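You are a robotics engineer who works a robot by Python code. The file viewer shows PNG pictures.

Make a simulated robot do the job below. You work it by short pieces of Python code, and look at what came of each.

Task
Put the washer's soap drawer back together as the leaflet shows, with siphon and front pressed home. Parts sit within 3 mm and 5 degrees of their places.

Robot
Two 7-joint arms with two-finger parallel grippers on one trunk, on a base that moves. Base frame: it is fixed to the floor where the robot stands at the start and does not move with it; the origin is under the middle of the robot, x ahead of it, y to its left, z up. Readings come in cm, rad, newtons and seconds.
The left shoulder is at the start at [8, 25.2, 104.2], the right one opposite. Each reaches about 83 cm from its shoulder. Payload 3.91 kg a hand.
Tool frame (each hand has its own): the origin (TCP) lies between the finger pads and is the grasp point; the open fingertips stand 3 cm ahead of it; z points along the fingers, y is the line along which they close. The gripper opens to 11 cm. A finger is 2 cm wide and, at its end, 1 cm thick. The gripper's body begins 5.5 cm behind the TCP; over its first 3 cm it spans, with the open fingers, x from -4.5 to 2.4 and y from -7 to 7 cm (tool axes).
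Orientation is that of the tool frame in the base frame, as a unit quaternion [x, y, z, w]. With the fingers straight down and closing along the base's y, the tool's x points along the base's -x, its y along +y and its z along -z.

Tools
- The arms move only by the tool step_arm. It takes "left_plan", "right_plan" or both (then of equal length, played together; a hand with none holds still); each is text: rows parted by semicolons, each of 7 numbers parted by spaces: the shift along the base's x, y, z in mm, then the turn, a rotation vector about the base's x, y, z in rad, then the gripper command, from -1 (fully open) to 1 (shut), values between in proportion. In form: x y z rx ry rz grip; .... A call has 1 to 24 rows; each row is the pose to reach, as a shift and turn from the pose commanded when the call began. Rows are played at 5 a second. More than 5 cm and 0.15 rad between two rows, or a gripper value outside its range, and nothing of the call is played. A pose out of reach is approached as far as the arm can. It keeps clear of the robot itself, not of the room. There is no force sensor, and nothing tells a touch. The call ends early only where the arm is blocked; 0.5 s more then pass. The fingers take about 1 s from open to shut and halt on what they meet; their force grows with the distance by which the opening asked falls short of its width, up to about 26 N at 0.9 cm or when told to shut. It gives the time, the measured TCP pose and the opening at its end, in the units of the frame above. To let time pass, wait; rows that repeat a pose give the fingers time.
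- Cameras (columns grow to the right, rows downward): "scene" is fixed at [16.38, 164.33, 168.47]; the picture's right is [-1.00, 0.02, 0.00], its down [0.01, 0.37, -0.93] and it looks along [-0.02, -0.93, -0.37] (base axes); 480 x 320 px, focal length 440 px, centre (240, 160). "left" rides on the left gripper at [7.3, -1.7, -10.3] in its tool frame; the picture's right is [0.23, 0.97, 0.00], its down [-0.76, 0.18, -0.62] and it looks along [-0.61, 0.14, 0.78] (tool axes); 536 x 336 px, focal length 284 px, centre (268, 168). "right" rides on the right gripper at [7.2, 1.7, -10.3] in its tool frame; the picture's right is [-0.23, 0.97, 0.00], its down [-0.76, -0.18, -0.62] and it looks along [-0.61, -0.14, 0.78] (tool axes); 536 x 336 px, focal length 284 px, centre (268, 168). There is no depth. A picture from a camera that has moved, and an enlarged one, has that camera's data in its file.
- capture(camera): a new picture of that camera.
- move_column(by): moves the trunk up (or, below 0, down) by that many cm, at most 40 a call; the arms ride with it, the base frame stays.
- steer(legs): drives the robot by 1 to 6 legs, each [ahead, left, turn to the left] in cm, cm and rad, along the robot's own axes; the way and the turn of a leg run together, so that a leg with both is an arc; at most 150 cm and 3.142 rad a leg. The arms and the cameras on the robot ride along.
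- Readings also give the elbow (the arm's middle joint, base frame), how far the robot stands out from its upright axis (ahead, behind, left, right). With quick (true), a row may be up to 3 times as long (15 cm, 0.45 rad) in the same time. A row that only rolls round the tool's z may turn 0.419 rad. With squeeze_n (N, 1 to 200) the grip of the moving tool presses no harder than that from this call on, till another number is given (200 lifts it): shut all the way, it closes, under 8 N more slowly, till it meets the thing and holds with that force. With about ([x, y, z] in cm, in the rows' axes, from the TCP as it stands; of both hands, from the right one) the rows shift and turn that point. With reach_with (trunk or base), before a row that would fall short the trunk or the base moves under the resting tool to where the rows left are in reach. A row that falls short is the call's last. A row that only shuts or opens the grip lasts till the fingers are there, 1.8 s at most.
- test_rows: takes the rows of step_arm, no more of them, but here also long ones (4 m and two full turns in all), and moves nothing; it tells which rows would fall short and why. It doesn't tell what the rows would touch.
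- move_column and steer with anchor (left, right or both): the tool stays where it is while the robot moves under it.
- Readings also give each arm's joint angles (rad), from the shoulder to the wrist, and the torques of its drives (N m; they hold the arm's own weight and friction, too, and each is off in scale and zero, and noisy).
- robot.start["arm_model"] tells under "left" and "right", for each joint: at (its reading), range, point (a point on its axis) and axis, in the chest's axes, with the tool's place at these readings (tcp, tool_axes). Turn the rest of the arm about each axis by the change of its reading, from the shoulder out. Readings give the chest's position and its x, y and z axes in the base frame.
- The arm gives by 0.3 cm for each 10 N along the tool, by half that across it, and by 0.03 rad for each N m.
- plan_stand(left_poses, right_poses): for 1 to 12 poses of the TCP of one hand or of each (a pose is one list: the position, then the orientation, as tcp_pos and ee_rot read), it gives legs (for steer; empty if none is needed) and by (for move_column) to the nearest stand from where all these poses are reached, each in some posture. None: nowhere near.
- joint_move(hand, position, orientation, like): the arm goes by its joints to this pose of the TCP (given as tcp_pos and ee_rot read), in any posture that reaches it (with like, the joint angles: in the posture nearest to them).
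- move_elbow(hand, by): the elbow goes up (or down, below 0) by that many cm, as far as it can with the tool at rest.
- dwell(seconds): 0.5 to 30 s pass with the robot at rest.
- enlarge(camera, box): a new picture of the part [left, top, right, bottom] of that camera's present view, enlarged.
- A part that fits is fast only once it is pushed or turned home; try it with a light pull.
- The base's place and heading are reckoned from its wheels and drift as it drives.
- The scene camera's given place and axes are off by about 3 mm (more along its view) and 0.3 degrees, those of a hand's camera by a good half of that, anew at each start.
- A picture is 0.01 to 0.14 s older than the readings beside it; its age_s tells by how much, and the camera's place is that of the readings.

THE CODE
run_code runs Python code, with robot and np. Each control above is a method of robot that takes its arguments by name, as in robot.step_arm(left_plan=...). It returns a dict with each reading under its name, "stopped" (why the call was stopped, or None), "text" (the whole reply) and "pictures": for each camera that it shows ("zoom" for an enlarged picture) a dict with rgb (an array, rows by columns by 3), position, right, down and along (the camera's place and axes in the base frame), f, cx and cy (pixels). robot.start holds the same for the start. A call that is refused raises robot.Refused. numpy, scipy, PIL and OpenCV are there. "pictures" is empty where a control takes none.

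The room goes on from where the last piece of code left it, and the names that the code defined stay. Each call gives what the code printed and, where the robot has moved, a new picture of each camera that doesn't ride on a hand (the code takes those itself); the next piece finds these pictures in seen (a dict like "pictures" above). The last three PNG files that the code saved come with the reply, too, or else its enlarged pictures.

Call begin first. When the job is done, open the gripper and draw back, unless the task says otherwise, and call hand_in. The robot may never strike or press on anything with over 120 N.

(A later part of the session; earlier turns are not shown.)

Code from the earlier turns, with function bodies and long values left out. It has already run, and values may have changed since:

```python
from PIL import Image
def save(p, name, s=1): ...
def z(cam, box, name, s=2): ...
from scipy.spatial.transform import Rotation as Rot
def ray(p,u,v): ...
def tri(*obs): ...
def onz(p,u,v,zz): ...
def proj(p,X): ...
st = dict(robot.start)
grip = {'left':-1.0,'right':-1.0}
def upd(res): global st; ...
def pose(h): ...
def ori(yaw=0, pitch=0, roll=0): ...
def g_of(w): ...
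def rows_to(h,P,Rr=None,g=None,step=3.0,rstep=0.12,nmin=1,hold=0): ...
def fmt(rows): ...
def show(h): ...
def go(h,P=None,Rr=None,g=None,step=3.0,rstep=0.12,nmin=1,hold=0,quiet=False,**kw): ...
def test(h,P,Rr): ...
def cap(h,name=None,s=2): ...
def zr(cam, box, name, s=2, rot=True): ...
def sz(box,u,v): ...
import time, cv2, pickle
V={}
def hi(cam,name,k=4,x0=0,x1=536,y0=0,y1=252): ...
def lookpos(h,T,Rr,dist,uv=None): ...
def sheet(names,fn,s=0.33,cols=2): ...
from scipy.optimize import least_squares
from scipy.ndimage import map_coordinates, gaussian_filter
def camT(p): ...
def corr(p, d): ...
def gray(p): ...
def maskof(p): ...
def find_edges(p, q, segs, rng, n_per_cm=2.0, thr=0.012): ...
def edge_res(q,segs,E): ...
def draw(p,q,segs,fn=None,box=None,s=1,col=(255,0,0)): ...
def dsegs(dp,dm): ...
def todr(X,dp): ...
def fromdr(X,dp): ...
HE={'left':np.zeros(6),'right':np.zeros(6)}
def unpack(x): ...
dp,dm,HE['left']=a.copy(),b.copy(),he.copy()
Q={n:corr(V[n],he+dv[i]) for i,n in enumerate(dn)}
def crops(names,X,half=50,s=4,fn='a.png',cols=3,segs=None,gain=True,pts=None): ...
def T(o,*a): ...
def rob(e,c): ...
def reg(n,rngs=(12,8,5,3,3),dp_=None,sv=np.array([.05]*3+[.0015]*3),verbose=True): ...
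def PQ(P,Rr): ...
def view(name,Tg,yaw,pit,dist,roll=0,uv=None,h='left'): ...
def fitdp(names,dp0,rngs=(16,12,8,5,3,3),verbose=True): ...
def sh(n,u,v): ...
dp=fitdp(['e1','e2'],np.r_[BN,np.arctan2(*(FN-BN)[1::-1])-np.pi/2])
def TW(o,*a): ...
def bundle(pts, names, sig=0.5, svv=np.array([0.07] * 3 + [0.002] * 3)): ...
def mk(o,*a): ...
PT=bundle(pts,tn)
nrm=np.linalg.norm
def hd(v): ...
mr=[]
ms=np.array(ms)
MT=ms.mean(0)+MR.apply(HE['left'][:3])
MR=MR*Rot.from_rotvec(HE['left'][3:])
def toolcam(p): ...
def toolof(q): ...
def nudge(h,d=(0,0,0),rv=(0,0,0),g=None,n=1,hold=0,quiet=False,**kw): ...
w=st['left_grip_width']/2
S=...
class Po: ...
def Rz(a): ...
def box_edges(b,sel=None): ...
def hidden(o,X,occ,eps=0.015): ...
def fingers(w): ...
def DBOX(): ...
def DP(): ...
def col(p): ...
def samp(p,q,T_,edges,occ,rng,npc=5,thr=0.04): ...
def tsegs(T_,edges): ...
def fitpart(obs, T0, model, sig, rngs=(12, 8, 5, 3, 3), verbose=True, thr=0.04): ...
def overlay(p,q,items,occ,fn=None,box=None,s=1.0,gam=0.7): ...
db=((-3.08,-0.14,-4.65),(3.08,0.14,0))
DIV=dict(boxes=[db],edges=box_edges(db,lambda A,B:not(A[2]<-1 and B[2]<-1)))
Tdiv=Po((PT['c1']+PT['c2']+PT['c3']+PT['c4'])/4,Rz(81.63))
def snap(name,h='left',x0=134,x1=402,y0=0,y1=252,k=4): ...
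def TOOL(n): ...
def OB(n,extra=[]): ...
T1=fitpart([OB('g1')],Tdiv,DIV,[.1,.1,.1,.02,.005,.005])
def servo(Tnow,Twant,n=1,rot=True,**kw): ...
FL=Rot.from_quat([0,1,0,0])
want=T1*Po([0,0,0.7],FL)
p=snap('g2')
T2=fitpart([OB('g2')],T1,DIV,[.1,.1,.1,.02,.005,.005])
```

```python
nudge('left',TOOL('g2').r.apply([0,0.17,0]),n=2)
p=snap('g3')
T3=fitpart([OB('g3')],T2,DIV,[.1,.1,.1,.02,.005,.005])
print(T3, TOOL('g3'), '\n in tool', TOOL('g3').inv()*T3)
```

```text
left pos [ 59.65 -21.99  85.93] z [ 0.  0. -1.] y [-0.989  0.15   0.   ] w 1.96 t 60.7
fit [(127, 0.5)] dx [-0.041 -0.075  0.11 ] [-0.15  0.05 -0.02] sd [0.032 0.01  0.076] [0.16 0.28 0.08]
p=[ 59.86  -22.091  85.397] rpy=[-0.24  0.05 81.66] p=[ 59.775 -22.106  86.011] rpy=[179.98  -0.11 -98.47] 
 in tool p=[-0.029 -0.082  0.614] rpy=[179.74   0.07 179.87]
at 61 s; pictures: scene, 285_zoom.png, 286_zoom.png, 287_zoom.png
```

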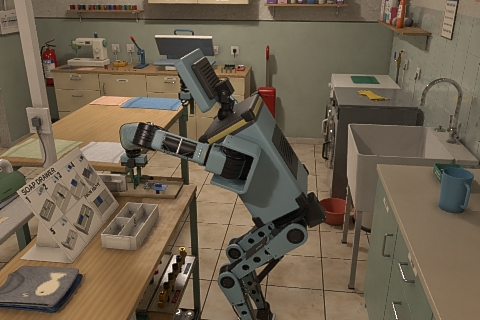

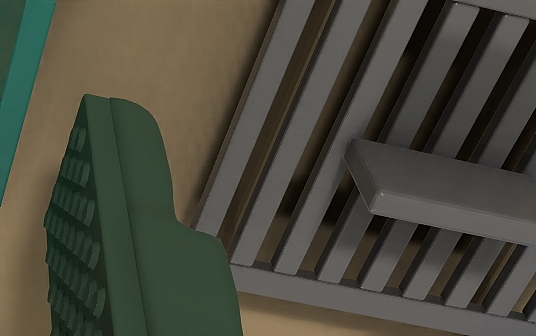

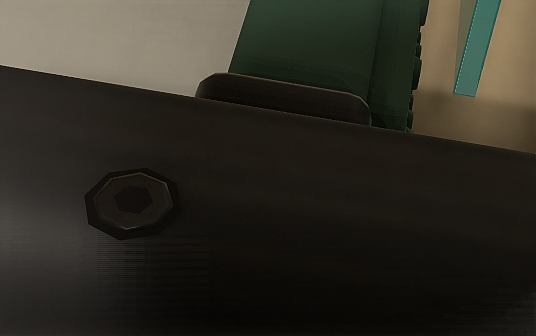

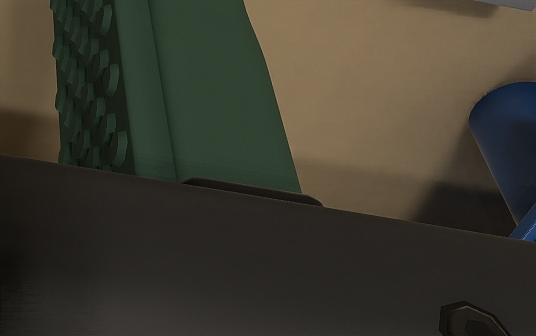

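```python
def meas(name,T0,model,sig,**kw):
    snap(name,**kw); T_=fitpart([OB(name)],T0,model,sig,verbose=False); print(name,'in tool',TOOL(name).inv()*T_); return T_
sg=[.1,.1,.1,.02,.005,.005]
upd(robot.dwell(seconds=1.0)); meas('g4',T3,DIV,sg)
upd(robot.dwell(seconds=1.0)); meas('g4',T3,DIV,sg)
nudge('left',(0,0,0),n=2); meas('g4',T3,DIV,sg)
nudge('left',TOOL('g2').r.apply([0,-0.05,0]),n=2); T3=meas('g4',T3,DIV,sg)
overlay(V['g4'],Q['g4'],[(T3,DIV,(255,0,0))],OB('g4')[2],'a.png',[200,100,900,900],0.7);
```

```text
g4 in tool p=[-0.036 -0.119  0.502] rpy=[179.77   0.01 179.8 ]
g4 in tool p=[-0.038 -0.114  0.511] rpy=[179.77   0.01 179.82]
left pos [ 59.65 -22.    85.92] z [-0.002 -0.001 -1.   ] y [-0.989  0.15   0.001] w 1.96 t 63.2
g4 in tool p=[-0.034 -0.114  0.512] rpy=[179.76   0.01 179.81]
left pos [ 59.65 -22.    85.92] z [-0.002 -0.001 -1.   ] y [-0.989  0.15   0.001] w 1.96 t 63.7
g4 in tool p=[-0.033 -0.115  0.51 ] rpy=[179.78   0.01 179.82]
at 64 s; pictures: scene, a.png
```

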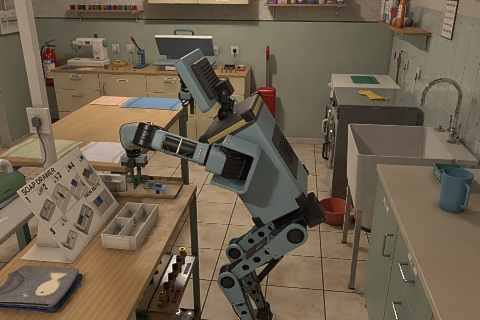

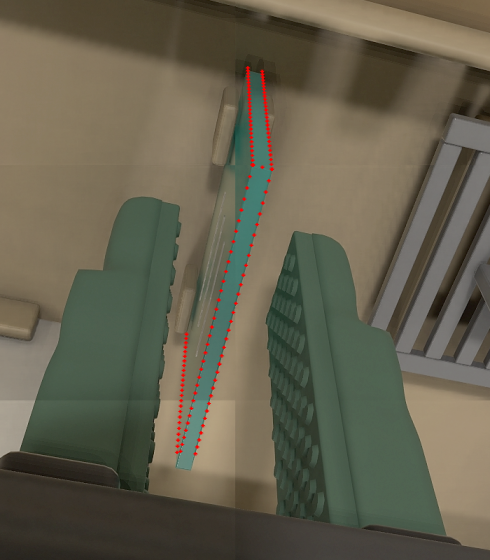

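```python
def fingers(w):
    B=[((-4.5,-8,-12),(2.44,8,-5.45))]
    for s in(-1,1):
        for (y1,z0,z1) in((1.25,0.2,3.15),(1.9,-5.5,0.9)):
            ys=sorted([s*(w/2-0.06),s*(w/2+y1)]); B.append(((-1.15,ys[0],z0),(1.15,ys[1],z1)))
    return B
T3=meas('g4',T3,DIV,sg); ry=TOOL('g2').r
for s in (-0.05,-0.05,-0.05,-0.05,0.05,0.05,0.05,0.05,0.05):
    nudge('left',ry.apply([0,s,0]),n=2,quiet=True); print(s,end=' '); T3=meas('g4',T3,DIV,sg)
overlay(V['g4'],Q['g4'],[(T3,DIV,(255,0,0))],OB('g4')[2],'a.png',[200,100,900,900],0.7);
```

```text
g4 in tool p=[-0.004 -0.124  0.447] rpy=[179.82  -0.05 179.77]
-0.05 g4 in tool p=[ 0.015 -0.129  0.404] rpy=[179.82  -0.11 179.73]
-0.05 g4 in tool p=[ 0.04  -0.041  0.404] rpy=[179.84  -0.15 179.73]
-0.05 g4 in tool p=[0.104 0.02  0.48 ] rpy=[179.76  -0.18 179.68]
-0.05 g4 in tool p=[0.138 0.048 0.487] rpy=[179.84  -0.24 179.68]
0.05 g4 in tool p=[0.15  0.04  0.397] rpy=[179.77  -0.36 179.65]
0.05 g4 in tool p=[ 0.075 -0.031  0.345] rpy=[179.73  -0.46 179.67]
0.05 g4 in tool p=[ 0.043 -0.05   0.35 ] rpy=[179.73  -0.51 179.64]
0.05 g4 in tool p=[ 0.174 -0.086  0.297] rpy=[179.77  -0.43 179.63]
0.05 g4 in tool p=[ 0.142 -0.218  0.234] rpy=[179.88  -0.6  179.65]
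at 70 s; pictures: scene, a.png
```

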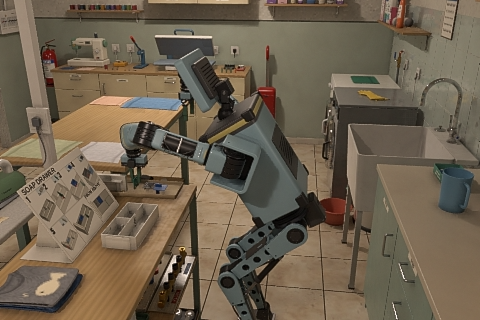

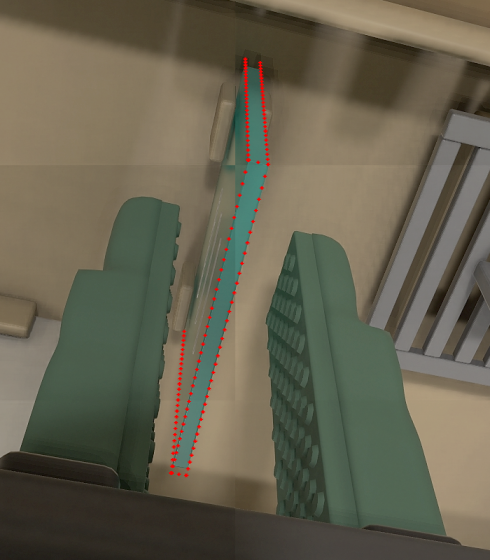

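```python
def mkdiv(th=0.145,hh=4.55):
    db=((-3.08,-th,-hh),(3.08,th,0))
    E=box_edges(db,lambda A,B:not(A[2]<-1 and B[2]<-1))
    for x in(-3.08,3.08):
        for k in range(4): E.append((np.array([x,-th*.8,0]),np.array([x,th*.8,0])))
    return dict(boxes=[db],edges=E)
for th in (0.14,0.15,0.16):
    DIV=mkdiv(th)
    for n in ('g1','g2','g4'):
        T_=fitpart([OB(n)],Tdiv.d(np.array([0,0.1,0.15,0,0,0])),DIV,[.2,.2,.2,.02,.003,.005],rngs=(20,12,8,5,3,3)); print(th,n,TOOL(n).inv()*T_)
overlay(V['g4'],Q['g4'],[(T_,DIV,(255,0,0))],OB('g4')[2],'a.png',[350,150,750,850],1.5);
```

```text
fit [(154, 0.71)] dx [ 0.122 -0.     0.129] [-0.1   0.05 -0.05] sd [0.015 0.006 0.034] [0.16 0.17 0.09]
0.14 g1 p=[-0.009 -0.121  4.248] rpy=[179.79   0.15 180.  ]
fit [(148, 0.46)] dx [-0.043  0.013  0.033] [-0.22  0.06  0.05] sd [0.018 0.006 0.03 ] [0.13 0.17 0.08]
0.14 g2 p=[-0.017  0.188  0.686] rpy=[179.6    0.07 179.89]
fit [(148, 0.83)] dx [-0.033 -0.05   0.066] [-0.15  0.07 -0.05] sd [0.02  0.006 0.031] [0.14 0.17 0.08]
0.14 g4 p=[-0.035 -0.172  0.634] rpy=[179.89  -0.   179.98]
fit [(156, 0.17)] dx [0.129 0.    0.115] [ 0.01 -0.   -0.01] sd [0.015 0.005 0.034] [0.13 0.17 0.07]
0.15 g1 p=[-0.016 -0.12   4.262] rpy=[179.9    0.2  179.96]
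fit [(152, 0.2)] dx [-0.034  0.009  0.017] [-0.01 -0.    0.07] sd [0.016 0.005 0.028] [0.12 0.16 0.07]
0.15 g2 p=[-0.026  0.185  0.701] rpy=[179.8    0.13 179.87]
fit [(150, 0.23)] dx [-0.029 -0.051  0.055] [-0.04 -0.    0.02] sd [0.018 0.005 0.029] [0.11 0.17 0.07]
0.15 g4 p=[-0.039 -0.173  0.645] rpy=[180.     0.07 179.92]
fit [(154, 0.42)] dx [0.135 0.002 0.099] [ 0.09 -0.06  0.05] sd [0.015 0.005 0.035] [0.14 0.17 0.08]
0.16 g1 p=[-0.022 -0.119  4.279] rpy=[179.97   0.25 179.89]
fit [(152, 0.37)] dx [-0.023  0.01  -0.003] [ 0.14 -0.09  0.1 ] sd [0.017 0.006 0.029] [0.12 0.17 0.08]
0.16 g2 p=[-0.037  0.185  0.721] rpy=[179.96   0.22 179.84]
fit [(151, 0.43)] dx [ 0.035 -0.042 -0.018] [ 0.11 -0.06  0.01] sd [0.02  0.005 0.031] [0.12 0.17 0.07]
0.16 g4 p=[-0.102 -0.163  0.717] rpy=[-179.85    0.13  179.92]
at 70 s; pictures: a.png
```

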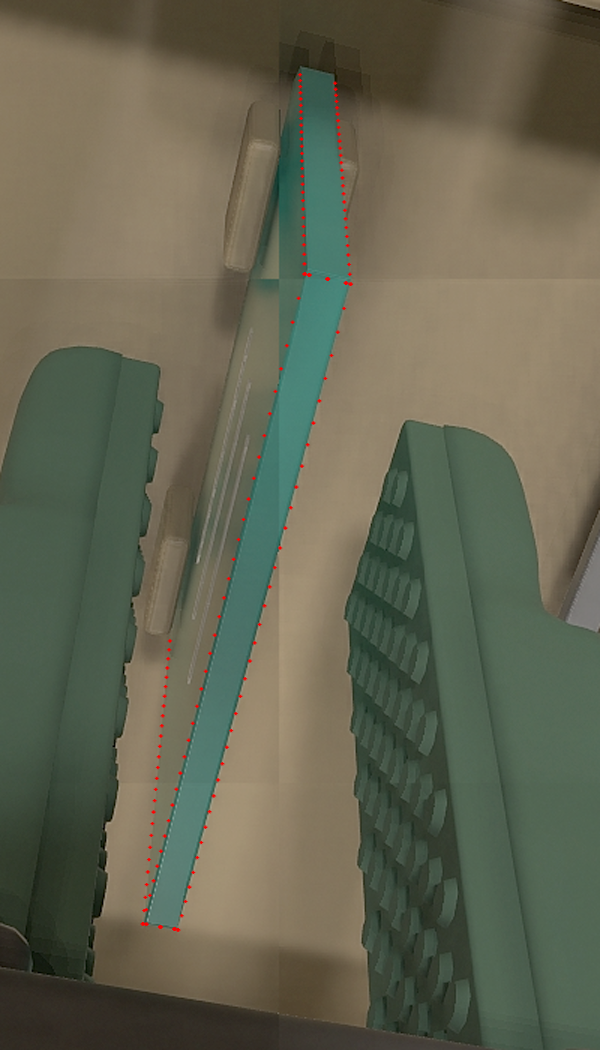

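```python
DIV=mkdiv(0.15); Td0=Tdiv.d(np.array([0,0,0.2,0,0,0])); sg=[.2,.2,.2,.02,.003,.005]
nudge('left',ry.apply([0,-0.17,0]),n=2,quiet=True); T3=meas('g4',Td0,DIV,sg)
e=(TOOL('g4').inv()*T3).p[1]
if abs(e)>0.06:
    nudge('left',ry.apply([0,e,0]),n=2,quiet=True); T3=meas('g4',Td0,DIV,sg)
nudge('left',g=g_of(0.8),hold=2)
nudge('left',g=1.0,hold=3)
T4=meas('g5',T3,DIV,sg)
nudge('left',(0,0,1.5),n=4)
nudge('left',(0,0,4.5),n=4)
snap('g6'); Gd=TOOL('g5').inv()*T4
T5=fitpart([OB('g6')],TOOL('g6')*Gd,DIV,sg); Gd=TOOL('g6').inv()*T5; print(Gd)
overlay(V['g6'],Q['g6'],[(T5,DIV,(255,0,0))],OB('g6')[2],'a.png',[200,50,900,900],1.0);
```

```text
g4 in tool p=[ 0.016 -0.069  0.691] rpy=[179.87   0.04 179.91]
g4 in tool p=[-0.046  0.072  0.685] rpy=[179.8    0.19 179.79]
left pos [ 59.92 -22.1   86.06] z [-0.003 -0.003 -1.   ] y [-0.99   0.142  0.003] w 0.75 t 72.0
left pos [ 59.91 -22.1   86.05] z [-0.003 -0.003 -1.   ] y [-0.99   0.142  0.003] w 0.21 t 73.2
g5 in tool p=[-0.055 -0.016  0.642] rpy=[ 179.94    0.13 -179.83]
left pos [ 59.94 -22.1   87.38] z [-0.003 -0.003 -1.   ] y [-0.99   0.142  0.003] w 0.21 t 74.3
left pos [ 59.89 -21.97  92.04] z [-0.003 -0.003 -1.   ] y [-0.99   0.142  0.003] w 0.21 t 75.5
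fit [(77, 0.16)] dx [-0.012 -0.006  0.033] [ 0.09 -0.    0.05] sd [0.055 0.023 0.144] [0.15 0.17 0.23]
p=[-0.043 -0.021  0.608] rpy=[-179.96    0.14 -179.88]
at 76 s; pictures: scene, a.png
```

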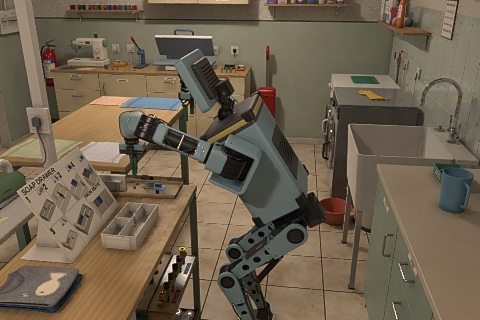

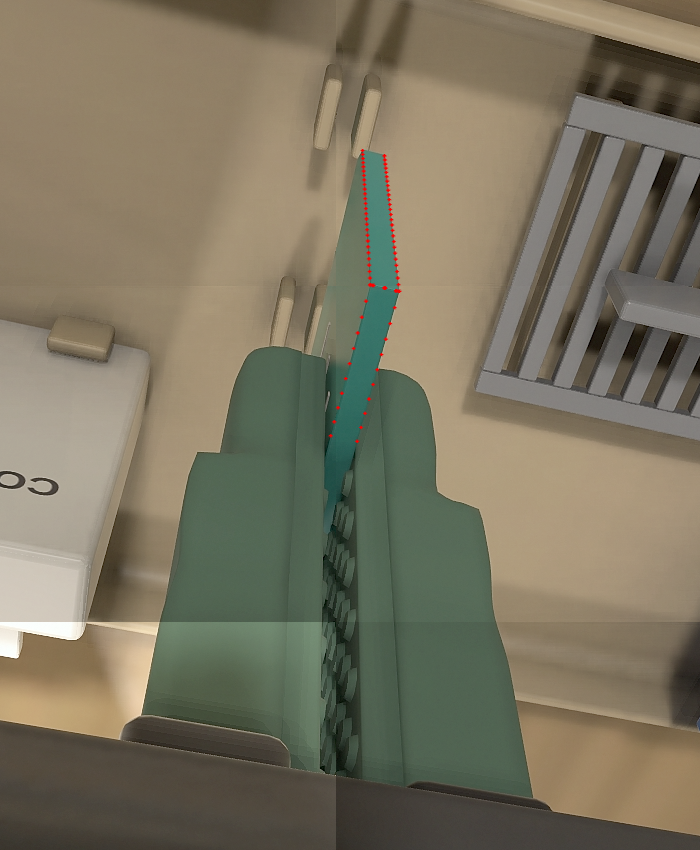

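```python
Gd=Po([-0.045,-0.012,0.67],Gd.r)
DRW=dict(boxes=DBOX(),edges=[(a,b,i) for a,b,i,s in dsegs([0,0,0,0],dm)])
def drawer_in(name,extra=[],T0=None,rngs=(14,10,6,4,3),sig=[.15,.15,.15,.003,.003,.004]):
    return fitpart([OB(name,extra)],DP() if T0 is None else T0,DRW,sig,rngs=rngs,thr=0.02)
def place(loc,G,Tdr=None):
    return (DP() if Tdr is None else Tdr)*loc*G.inv()
nudge('left',(0,0,6))
slot=lambda z: Po([3.425,9.587,z],Rot.identity())
Wt=place(slot(6.4),Gd); print(Wt)
go('left',[Wt.p[0],Wt.p[1],98],Wt.r)
go('left',Wt.p,Wt.r,step=2)
def check(name,G,model,sgp,loc,T0=None,box=[600,0,1600,800],s=1.2,fit=True,fn='a.png',**kw):
    snap(name,x0=0,x1=536)
    Tp=TOOL(name)*G
    if fit: Tp=fitpart([OB(name,[(DP(),DRW['boxes'])])],Tp,model,sgp,rngs=(6,4,3))
    Tdr=drawer_in(name,[(Tp,model['boxes'])],T0,**kw)
    print('in hand',TOOL(name).inv()*Tp); print('drawer',Tdr); rel=Tdr.inv()*Tp; print('part in drawer',rel,' err',rel.p-loc.p)
    overlay(V[name],Q[name],[(Tp,model,(255,0,0)),(Tdr,DRW,(0,0,255))],OB(name)[2]+[(Tp,model['boxes']),(Tdr,DRW['boxes'])],fn,box,s)
    return Tp,Tdr
sgh=[.03,.02,.03,.003,.003,.003]
Tp,Tdr=check('h1',Gd,DIV,sgh,slot(6.4))
```

```text
left pos [ 59.84 -22.04  97.99] z [-0.003 -0.003 -1.   ] y [-0.99   0.142  0.003] w 0.21 t 76.3
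p=[50.238 14.408 92.231] rpy=[-179.96   -0.14  170.05]
left pos [50.2  14.63 97.91] z [ 0.  0. -1.] y [0.175 0.985 0.   ] w 0.21 t 79.6
left pos [50.04 14.2  92.33] z [ 0.  0. -1.] y [0.171 0.985 0.   ] w 0.21 t 80.5
fit [(77, 0.06)] dx [ 0.022 -0.001  0.009] [-0.03  0.    0.01] sd [0.012 0.008 0.027] [0.11 0.16 0.15]
fit [(748, 0.21)] dx [-0.084  0.01   0.114] [-0.01 -0.04 -0.09] sd [0.006 0.008 0.017] [0.04 0.05 0.02]
in hand p=[-0.067 -0.013  0.661] rpy=[-180.      0.13 -179.89]
drawer p=[45.148  5.573 85.274] rpy=[ -0.01  -0.04 -10.17]
part in drawer p=[3.323 9.367 6.349] rpy=[-0.14 -0.06  0.06]  err [-0.102 -0.22  -0.051]
at 81 s; pictures: scene, a.png
```

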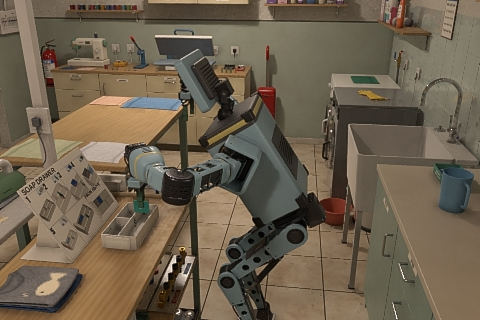

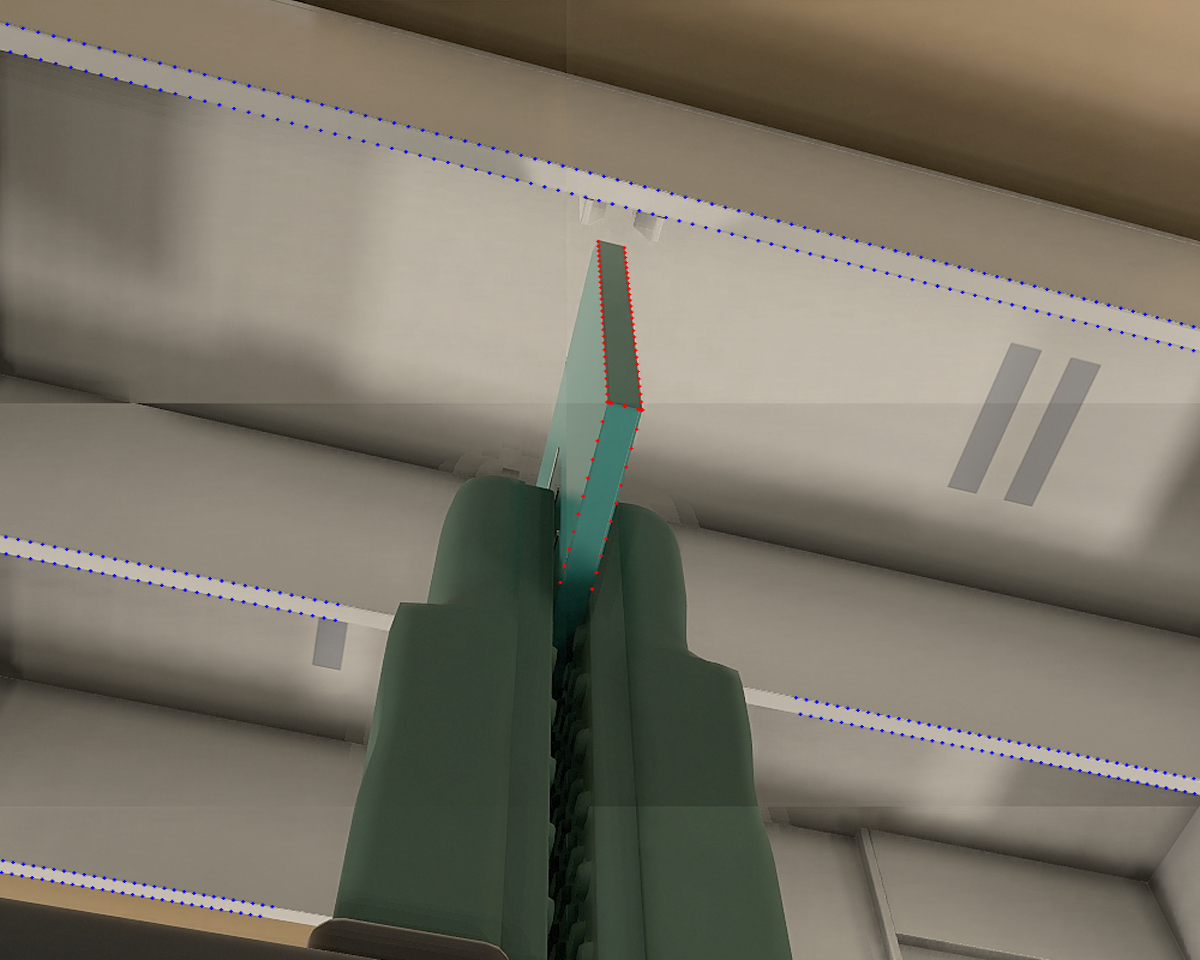

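```python
def toward(Tp,Tdr,loc,name,rot=True,gain=1.0,n=3,**kw):
    Tl=TOOL(name); Wt=(Tdr*loc)*(Tl.inv()*Tp).inv()
    if not rot: Wt=Po(Tl.p+((Tdr*loc).p-Tp.p),Tl.r)
    d=(Wt.p-Tl.p)*np.array([gain,gain,1]); rv=(Wt.r*Tl.r.inv()).as_rotvec()
    print('move',d,np.degrees(rv).round(2)); return nudge('left',d,rv,n=n,quiet=True,**kw)
toward(Tp,Tdr,slot(5.25),'h1',rot=False)
Tp,Tdr=check('h2',Gd,DIV,sgh,slot(5.25),box=[950,50,1350,450],s=2.5)
```

```text
move [ 0.14   0.198 -1.099] [0. 0. 0.]
fit [(77, 0.05)] dx [ 0.022 -0.001  0.009] [-0.04  0.    0.01] sd [0.012 0.008 0.027] [0.11 0.16 0.15]
fit [(635, 0.24)] dx [ 0.145 -0.16   0.149] [ 0.05  0.09 -0.03] sd [0.007 0.01  0.019] [0.05 0.06 0.02]
in hand p=[-0.067 -0.013  0.661] rpy=[ 180.      0.13 -179.89]
drawer p=[45.344  5.365 85.31 ] rpy=[  0.05   0.09 -10.1 ]
part in drawer p=[3.665 9.579 5.255] rpy=[-0.19 -0.13  0.03]  err [ 0.24  -0.008  0.005]
at 82 s; pictures: scene, a.png
```

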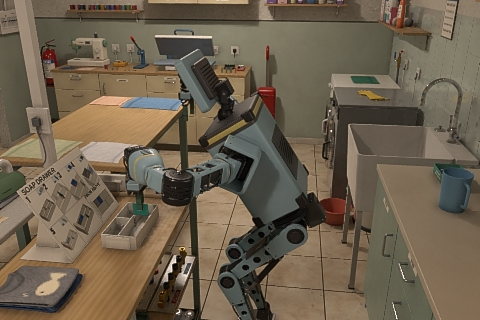

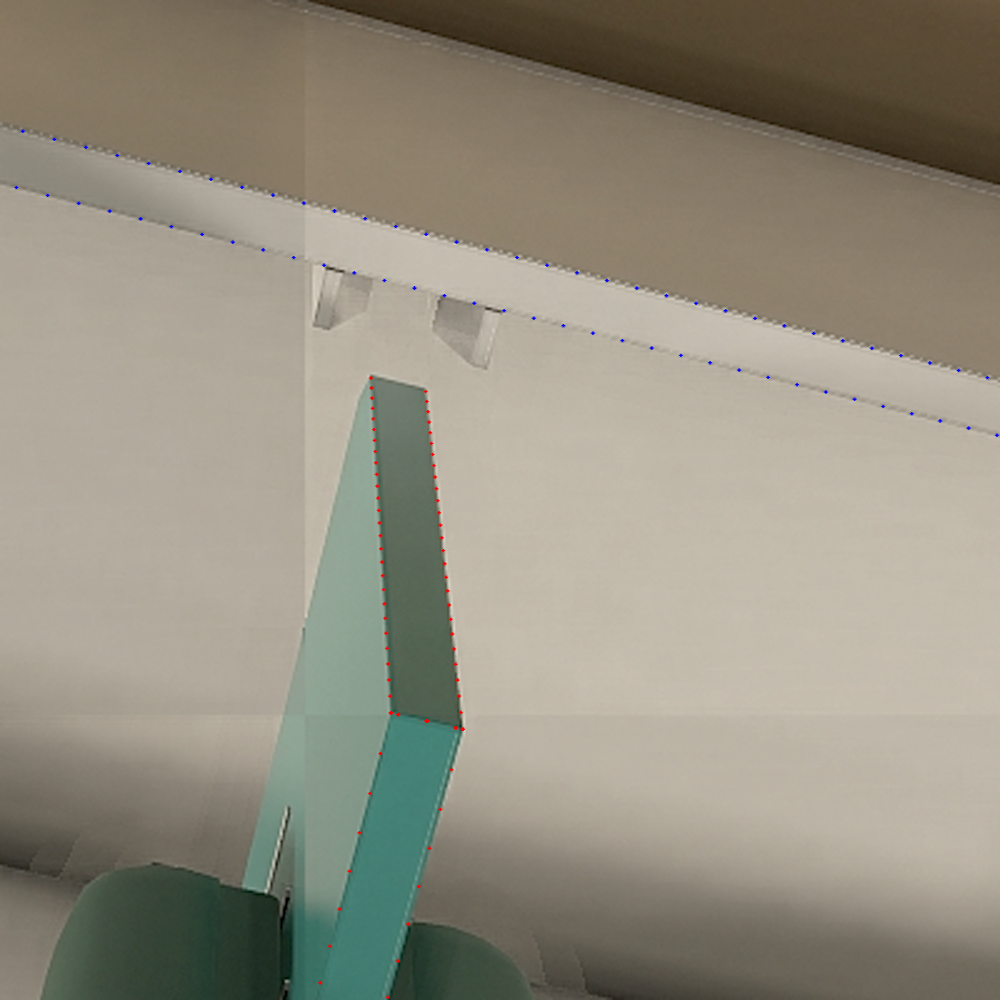

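```python
for it in range(4):
    err=(Tdr.inv()*Tp).p-slot(0).p
    if max(abs(err[:2]))<0.06: break
    toward(Tp,Tdr,slot((Tdr.inv()*Tp).p[2]),'h2',rot=False,gain=0.6,n=2)
    Tp,Tdr=check('h2',Gd,DIV,sgh,slot(5.25),box=[950,50,1350,450],s=1.5)
```

```text
move [-0.141  0.03   0.   ] [0. 0. 0.]
fit [(77, 0.05)] dx [ 0.022 -0.001  0.009] [-0.04  0.    0.02] sd [0.012 0.008 0.027] [0.11 0.16 0.15]
fit [(638, 0.24)] dx [0.016 0.029 0.026] [0.1  0.1  0.02] sd [0.007 0.01  0.019] [0.05 0.06 0.02]
in hand p=[-0.067 -0.013  0.661] rpy=[ 180.      0.13 -179.9 ]
drawer p=[45.25   5.574 85.186] rpy=[  0.1    0.1  -10.05]
part in drawer p=[3.669 9.596 5.225] rpy=[-0.15 -0.16  0.02]  err [ 0.244  0.009 -0.025]
move [-0.145  0.02   0.   ] [0. 0. 0.]
fit [(77, 0.06)] dx [ 0.022 -0.001  0.009] [-0.04  0.    0.01] sd [0.012 0.008 0.027] [0.11 0.16 0.15]
fit [(641, 0.25)] dx [-0.023 -0.016  0.128] [ 0.08  0.06 -0.07] sd [0.007 0.01  0.019] [0.05 0.06 0.02]
in hand p=[-0.067 -0.013  0.661] rpy=[ 180.      0.14 -179.89]
drawer p=[45.203  5.537 85.289] rpy=[  0.08   0.06 -10.14]
part in drawer p=[3.449 9.695 5.256] rpy=[-0.17 -0.15  0.06]  err [0.024 0.108 0.006]
move [-0.025 -0.061 -0.   ] [0. 0. 0.]
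fit [(77, 0.06)] dx [ 0.021 -0.001  0.009] [-0.04  0.    0.01] sd [0.012 0.008 0.027] [0.11 0.16 0.15]
fit [(640, 0.25)] dx [-0.004  0.008  0.108] [ 0.07  0.08 -0.06] sd [0.007 0.01  0.019] [0.05 0.06 0.02]
in hand p=[-0.066 -0.013  0.661] rpy=[-180.      0.13 -179.89]
drawer p=[45.226  5.557 85.269] rpy=[  0.07   0.08 -10.13]
part in drawer p=[3.427 9.717 5.226] rpy=[-0.16 -0.14  0.04]  err [ 0.002  0.13  -0.024]
move [-0.015 -0.076 -0.   ] [0. 0. 0.]
fit [(77, 0.06)] dx [ 0.022 -0.001  0.009] [-0.04  0.    0.01] sd [0.012 0.008 0.027] [0.11 0.16 0.15]
fit [(641, 0.24)] dx [-0.002 -0.082  0.172] [0.09 0.05 0.05] sd [0.007 0.01  0.019] [0.05 0.06 0.02]
in hand p=[-0.067 -0.013  0.661] rpy=[ 180.      0.13 -179.89]
drawer p=[45.213  5.468 85.332] rpy=[  0.09   0.05 -10.02]
part in drawer p=[3.371 9.537 5.265] rpy=[-0.14 -0.16  0.03]  err [-0.054 -0.05   0.015]
at 84 s; pictures: scene, a.png
```

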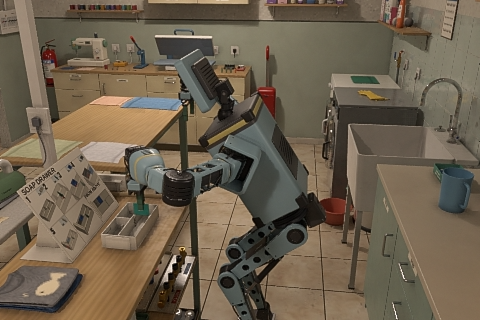

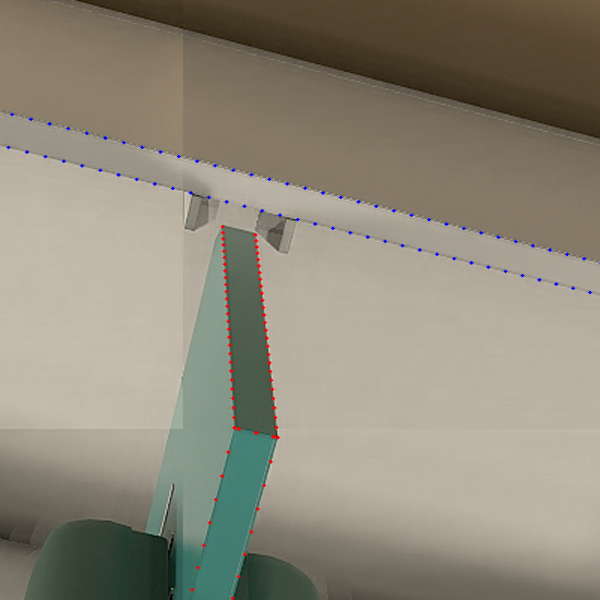

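```python
nudge('left',(0,0,-0.45),n=3,quiet=True)
Tp,Tdr=check('h3',Gd,DIV,sgh,slot(4.8),box=[950,50,1350,450],s=1.5,fn='a.png')
err=(Tdr.inv()*Tp).p-slot(0).p
if max(abs(err[:2]))<0.16:
    nudge('left',(0,0,-0.7),n=4,quiet=True)
    Tp,Tdr=check('h4',Gd,DIV,sgh,slot(4.1),box=[950,50,1350,450],s=1.5,fn='b.png')
```

```text
fit [(77, 0.06)] dx [ 0.022 -0.001  0.009] [-0.04  0.    0.01] sd [0.012 0.008 0.027] [0.11 0.16 0.15]
fit [(636, 0.23)] dx [ 0.018 -0.032  0.169] [ 0.02  0.08 -0.07] sd [0.007 0.01  0.018] [0.05 0.06 0.02]
in hand p=[-0.067 -0.013  0.661] rpy=[ 179.99    0.14 -179.89]
drawer p=[45.241  5.514 85.33 ] rpy=[  0.02   0.08 -10.14]
part in drawer p=[3.437 9.514 4.765] rpy=[-0.16 -0.16  0.03]  err [ 0.012 -0.073 -0.035]
fit [(74, 0.07)] dx [ 0.022 -0.001  0.009] [-0.04  0.    0.01] sd [0.012 0.008 0.027] [0.12 0.16 0.15]
fit [(622, 0.21)] dx [ 0.012 -0.084  0.156] [ 0.11  0.06 -0.02] sd [0.007 0.01  0.018] [0.05 0.06 0.02]
in hand p=[-0.067 -0.013  0.661] rpy=[-180.      0.13 -179.89]
drawer p=[45.226  5.463 85.317] rpy=[  0.11   0.06 -10.09]
part in drawer p=[3.368 9.557 4.063] rpy=[-0.14 -0.13 -0.  ]  err [-0.057 -0.03  -0.037]
at 86 s; pictures: scene, a.png, b.png
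```

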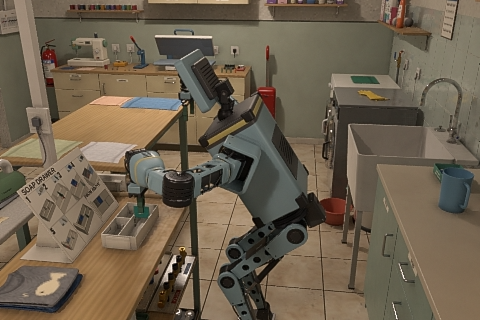

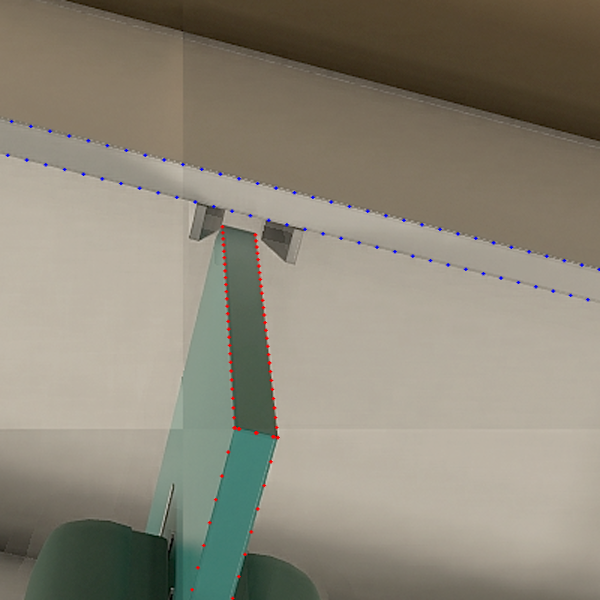

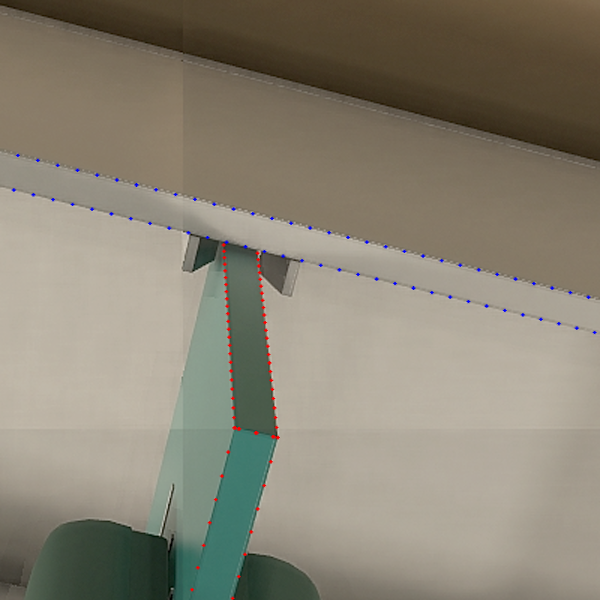

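```python
dp=np.array([45.225,5.52,85.29,np.radians(-10.09)])
for zt in (2.8,1.5,0.3):
    cur=(Tdr.inv()*Tp).p[2]
    nudge('left',(0,0,zt-cur),n=6,quiet=True)
    Tp,Tdr=check('h5',Gd,DIV,sgh,slot(zt),box=[800,150,1500,750],s=1.3,fn='a.png')
    if abs((Tdr.inv()*Tp).p[2]-zt)>0.2 or abs((TOOL('h5').inv()*Tp).p[2]-0.661)>0.05: print('resistance'); break
```

```text
fit [(61, 0.07)] dx [ 0.022 -0.001  0.009] [-0.03  0.    0.02] sd [0.012 0.008 0.028] [0.14 0.17 0.15]
fit [(590, 0.17)] dx [-0.124  0.027 -0.012] [0.02 0.13 0.05] sd [0.007 0.01  0.017] [0.05 0.06 0.02]
in hand p=[-0.067 -0.013  0.661] rpy=[-180.      0.13 -179.9 ]
drawer p=[45.108  5.568 85.278] rpy=[  0.02   0.13 -10.04]
part in drawer p=[3.393 9.558 2.866] rpy=[-0.12 -0.18  0.  ]  err [-0.032 -0.029  0.066]
fit [(47, 0.1)] dx [ 0.022 -0.001  0.009] [-0.01  0.01  0.01] sd [0.012 0.008 0.028] [0.17 0.17 0.15]
fit [(530, 0.15)] dx [ 0.052 -0.04  -0.049] [0.06 0.12 0.13] sd [0.007 0.011 0.017] [0.04 0.07 0.02]
in hand p=[-0.067 -0.013  0.661] rpy=[-179.97    0.13 -179.89]
drawer p=[45.269  5.471 85.241] rpy=[ 0.06  0.12 -9.96]
part in drawer p=[3.34  9.578 1.398] rpy=[-0.13 -0.18 -0.1 ]  err [-0.085 -0.009 -0.102]
fit [(39, 0.33)] dx [ 0.016 -0.002  0.006] [-0.01  0.01  0.01] sd [0.012 0.008 0.028] [0.17 0.17 0.15]
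fit [(497, 0.14)] dx [ 0.1   -0.073 -0.011] [0.19 0.08 0.24] sd [0.008 0.011 0.017] [0.04 0.07 0.02]
in hand p=[-0.061 -0.014  0.664] rpy=[-179.97    0.13 -179.89]
drawer p=[45.311  5.43  85.279] rpy=[ 0.19  0.08 -9.85]
part in drawer p=[3.381 9.561 0.371] rpy=[-0.09 -0.16 -0.19]  err [-0.044 -0.026  0.071]
at 91 s; pictures: scene, a.png
```

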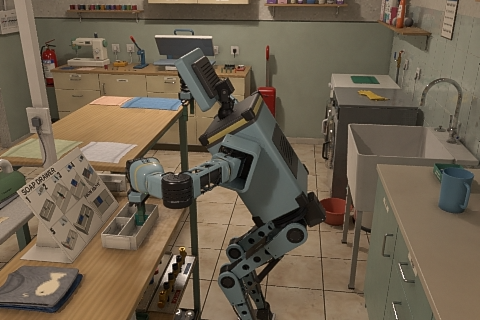

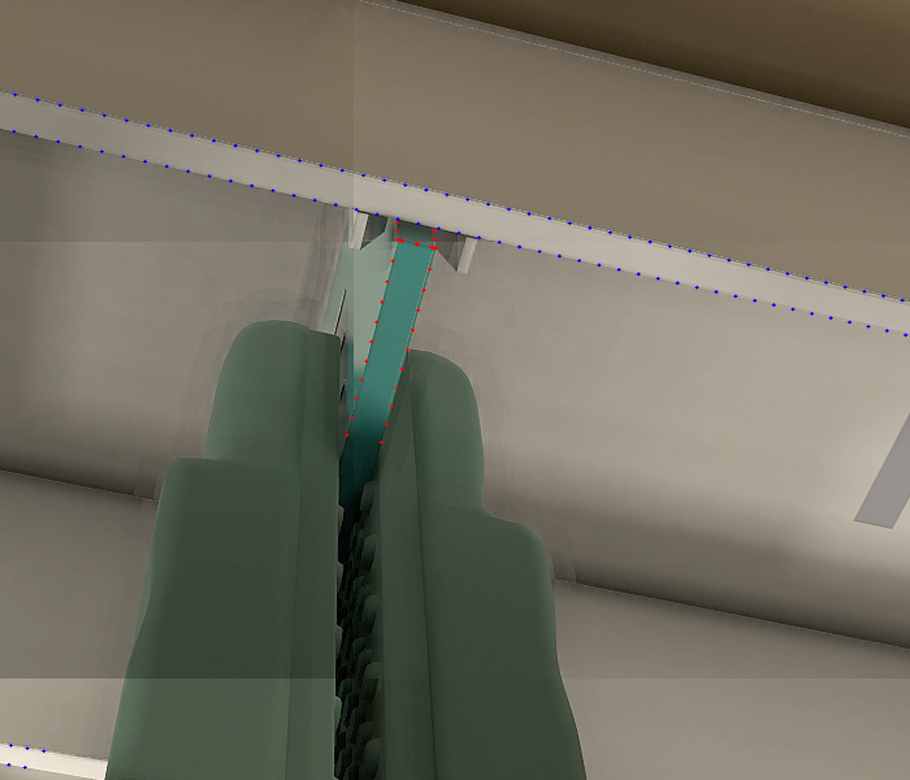

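```python
for k in range(2):
    nudge('left',(0,0,-0.35),n=4)
    Tp,Tdr=check('h5',Gd,DIV,sgh,slot(-0.1),box=[800,150,1500,750],s=1.3,fn='a.png')
```

```text
left pos [50.1  14.42 86.04] z [ 0.  0. -1.] y [0.171 0.985 0.   ] w 0.21 t 91.8
fit [(33, 0.11)] dx [ 0.006 -0.002  0.002] [ 0.    0.01 -0.01] sd [0.012 0.008 0.028] [0.17 0.17 0.16]
fit [(481, 0.16)] dx [0.038 0.112 0.055] [-0.    0.16  0.31] sd [0.008 0.011 0.017] [0.04 0.07 0.02]
in hand p=[-0.051 -0.014  0.668] rpy=[-179.96    0.13 -179.87]
drawer p=[45.282  5.624 85.345] rpy=[-0.    0.16 -9.78]
part in drawer p=[3.353 9.556 0.018] rpy=[-0.1  -0.13 -0.16]  err [-0.072 -0.031  0.118]
left pos [50.12 14.4  86.04] z [ 0.  0. -1.] y [0.171 0.985 0.   ] w 0.21 t 92.8
fit [(33, 0.23)] dx [-0.011 -0.001 -0.004] [ 0.   -0.   -0.01] sd [0.012 0.008 0.028] [0.17 0.17 0.16]
fit [(480, 0.15)] dx [0.03  0.1   0.081] [-0.07  0.09  0.28] sd [0.008 0.011 0.017] [0.04 0.07 0.02]
in hand p=[-0.034 -0.013  0.674] rpy=[-179.96    0.14 -179.87]
drawer p=[45.273  5.613 85.371] rpy=[-0.07  0.09 -9.81]
part in drawer p=[ 3.365  9.548 -0.015] rpy=[-0.05 -0.09 -0.14]  err [-0.06  -0.039  0.085]
at 93 s; pictures: scene, a.png
```

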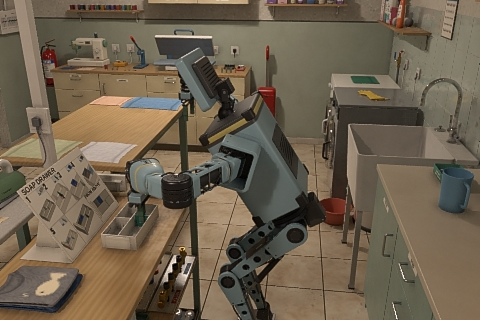

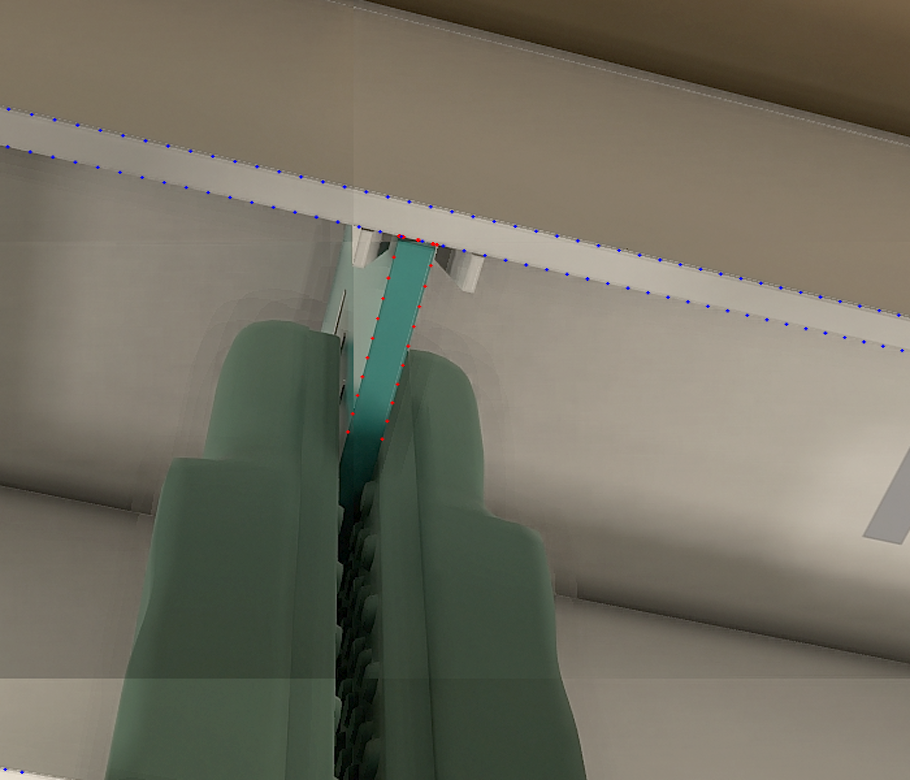

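```python
nudge('left',(0,0,0.25),n=2)
nudge('left',g=g_of(2.2),hold=4)
nudge('left',(0,0,4),n=5)
nudge('left',(0,0,7),n=3)
snap('i1',x0=0,x1=536)
Tdr=drawer_in('i1'); print(Tdr)
Tp=fitpart([OB('i1',[(Tdr,DRW['boxes'])])],Tdr*slot(0),DIV,[.05,.05,.2,.01,.01,.01],rngs=(6,4,3)); print(Tdr.inv()*Tp)
overlay(V['i1'],Q['i1'],[(Tp,DIV,(255,0,0)),(Tdr,DRW,(0,0,255))],OB('i1')[2],'a.png',[500,0,1700,700],1.0);
```

```text
left pos [50.13 14.41 86.04] z [-0.    -0.002 -1.   ] y [ 0.171  0.985 -0.002] w 0.21 t 93.5
left pos [50.18 14.3  85.94] z [ 0.  0. -1.] y [0.171 0.985 0.   ] w 2.19 t 94.9
left pos [50.15 14.47 89.89] z [ 0.  0. -1.] y [0.171 0.985 0.   ] w 2.19 t 96.4
left pos [50.11 14.33 96.79] z [-0.    -0.002 -1.   ] y [ 0.171  0.985 -0.002] w 2.19 t 97.5
fit [(786, 0.15)] dx [ 0.075 -0.078 -0.051] [-0.01  0.08  0.22] sd [0.007 0.008 0.019] [0.05 0.05 0.02]
p=[45.285  5.43  85.239] rpy=[-0.01  0.08 -9.87]
fit [(115, 0.32)] dx [-0.096 -0.054  0.248] [ 0.75 -0.69 -0.01] sd [0.022 0.007 0.075] [0.3  0.51 0.15]
p=[3.329 9.533 0.248] rpy=[ 0.75 -0.69 -0.02]
at 97 s; pictures: scene, a.png
```

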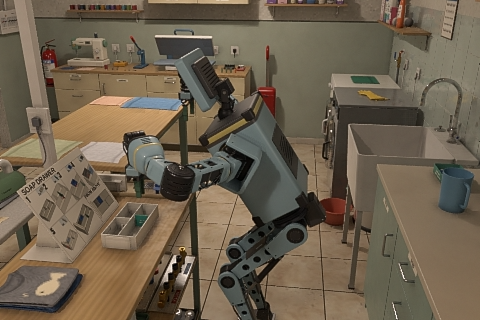

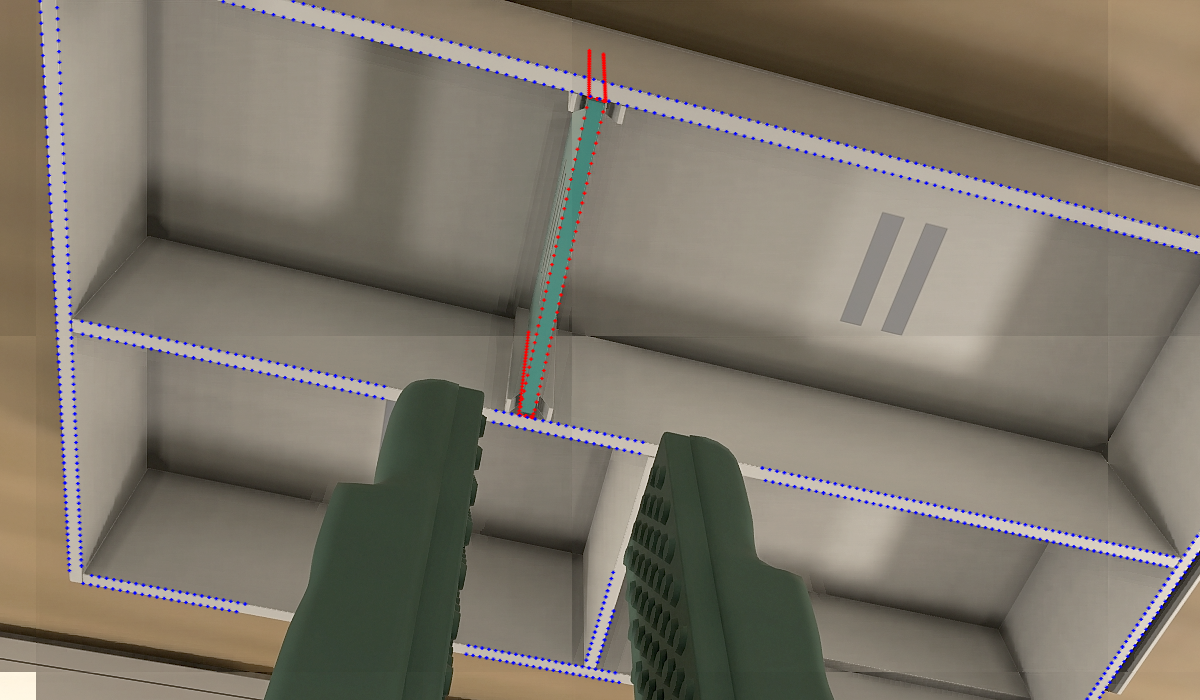

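```python
dp=np.array([45.28,5.5,85.29,np.radians(-9.85)])
SP=[48.5,-14.6,82]
go('left',[50,0,100],ori(-60,0))
view('s1',SP,-110,22,25)
view('s2',SP,-175,15,26)
o1=crops(['s1','s2','t2'],SP,half=200,s=1.3,fn='a.png',cols=3)
```

```text
left pos [ 50.06   0.17 100.21] z [-0.002  0.004 -1.   ] y [ 0.866  0.5   -0.   ] w 2.19 t 99.6
left pos [51.01 -8.19 92.92] z [-0.132 -0.353 -0.926] y [ 0.938 -0.347 -0.002] w 2.19 t 101.7
left pos [ 54.3  -14.39  94.52] z [-0.253 -0.021 -0.967] y [ 0.088 -0.996 -0.001] w 2.19 t 104.7
at 105 s; pictures: scene, a.png
```

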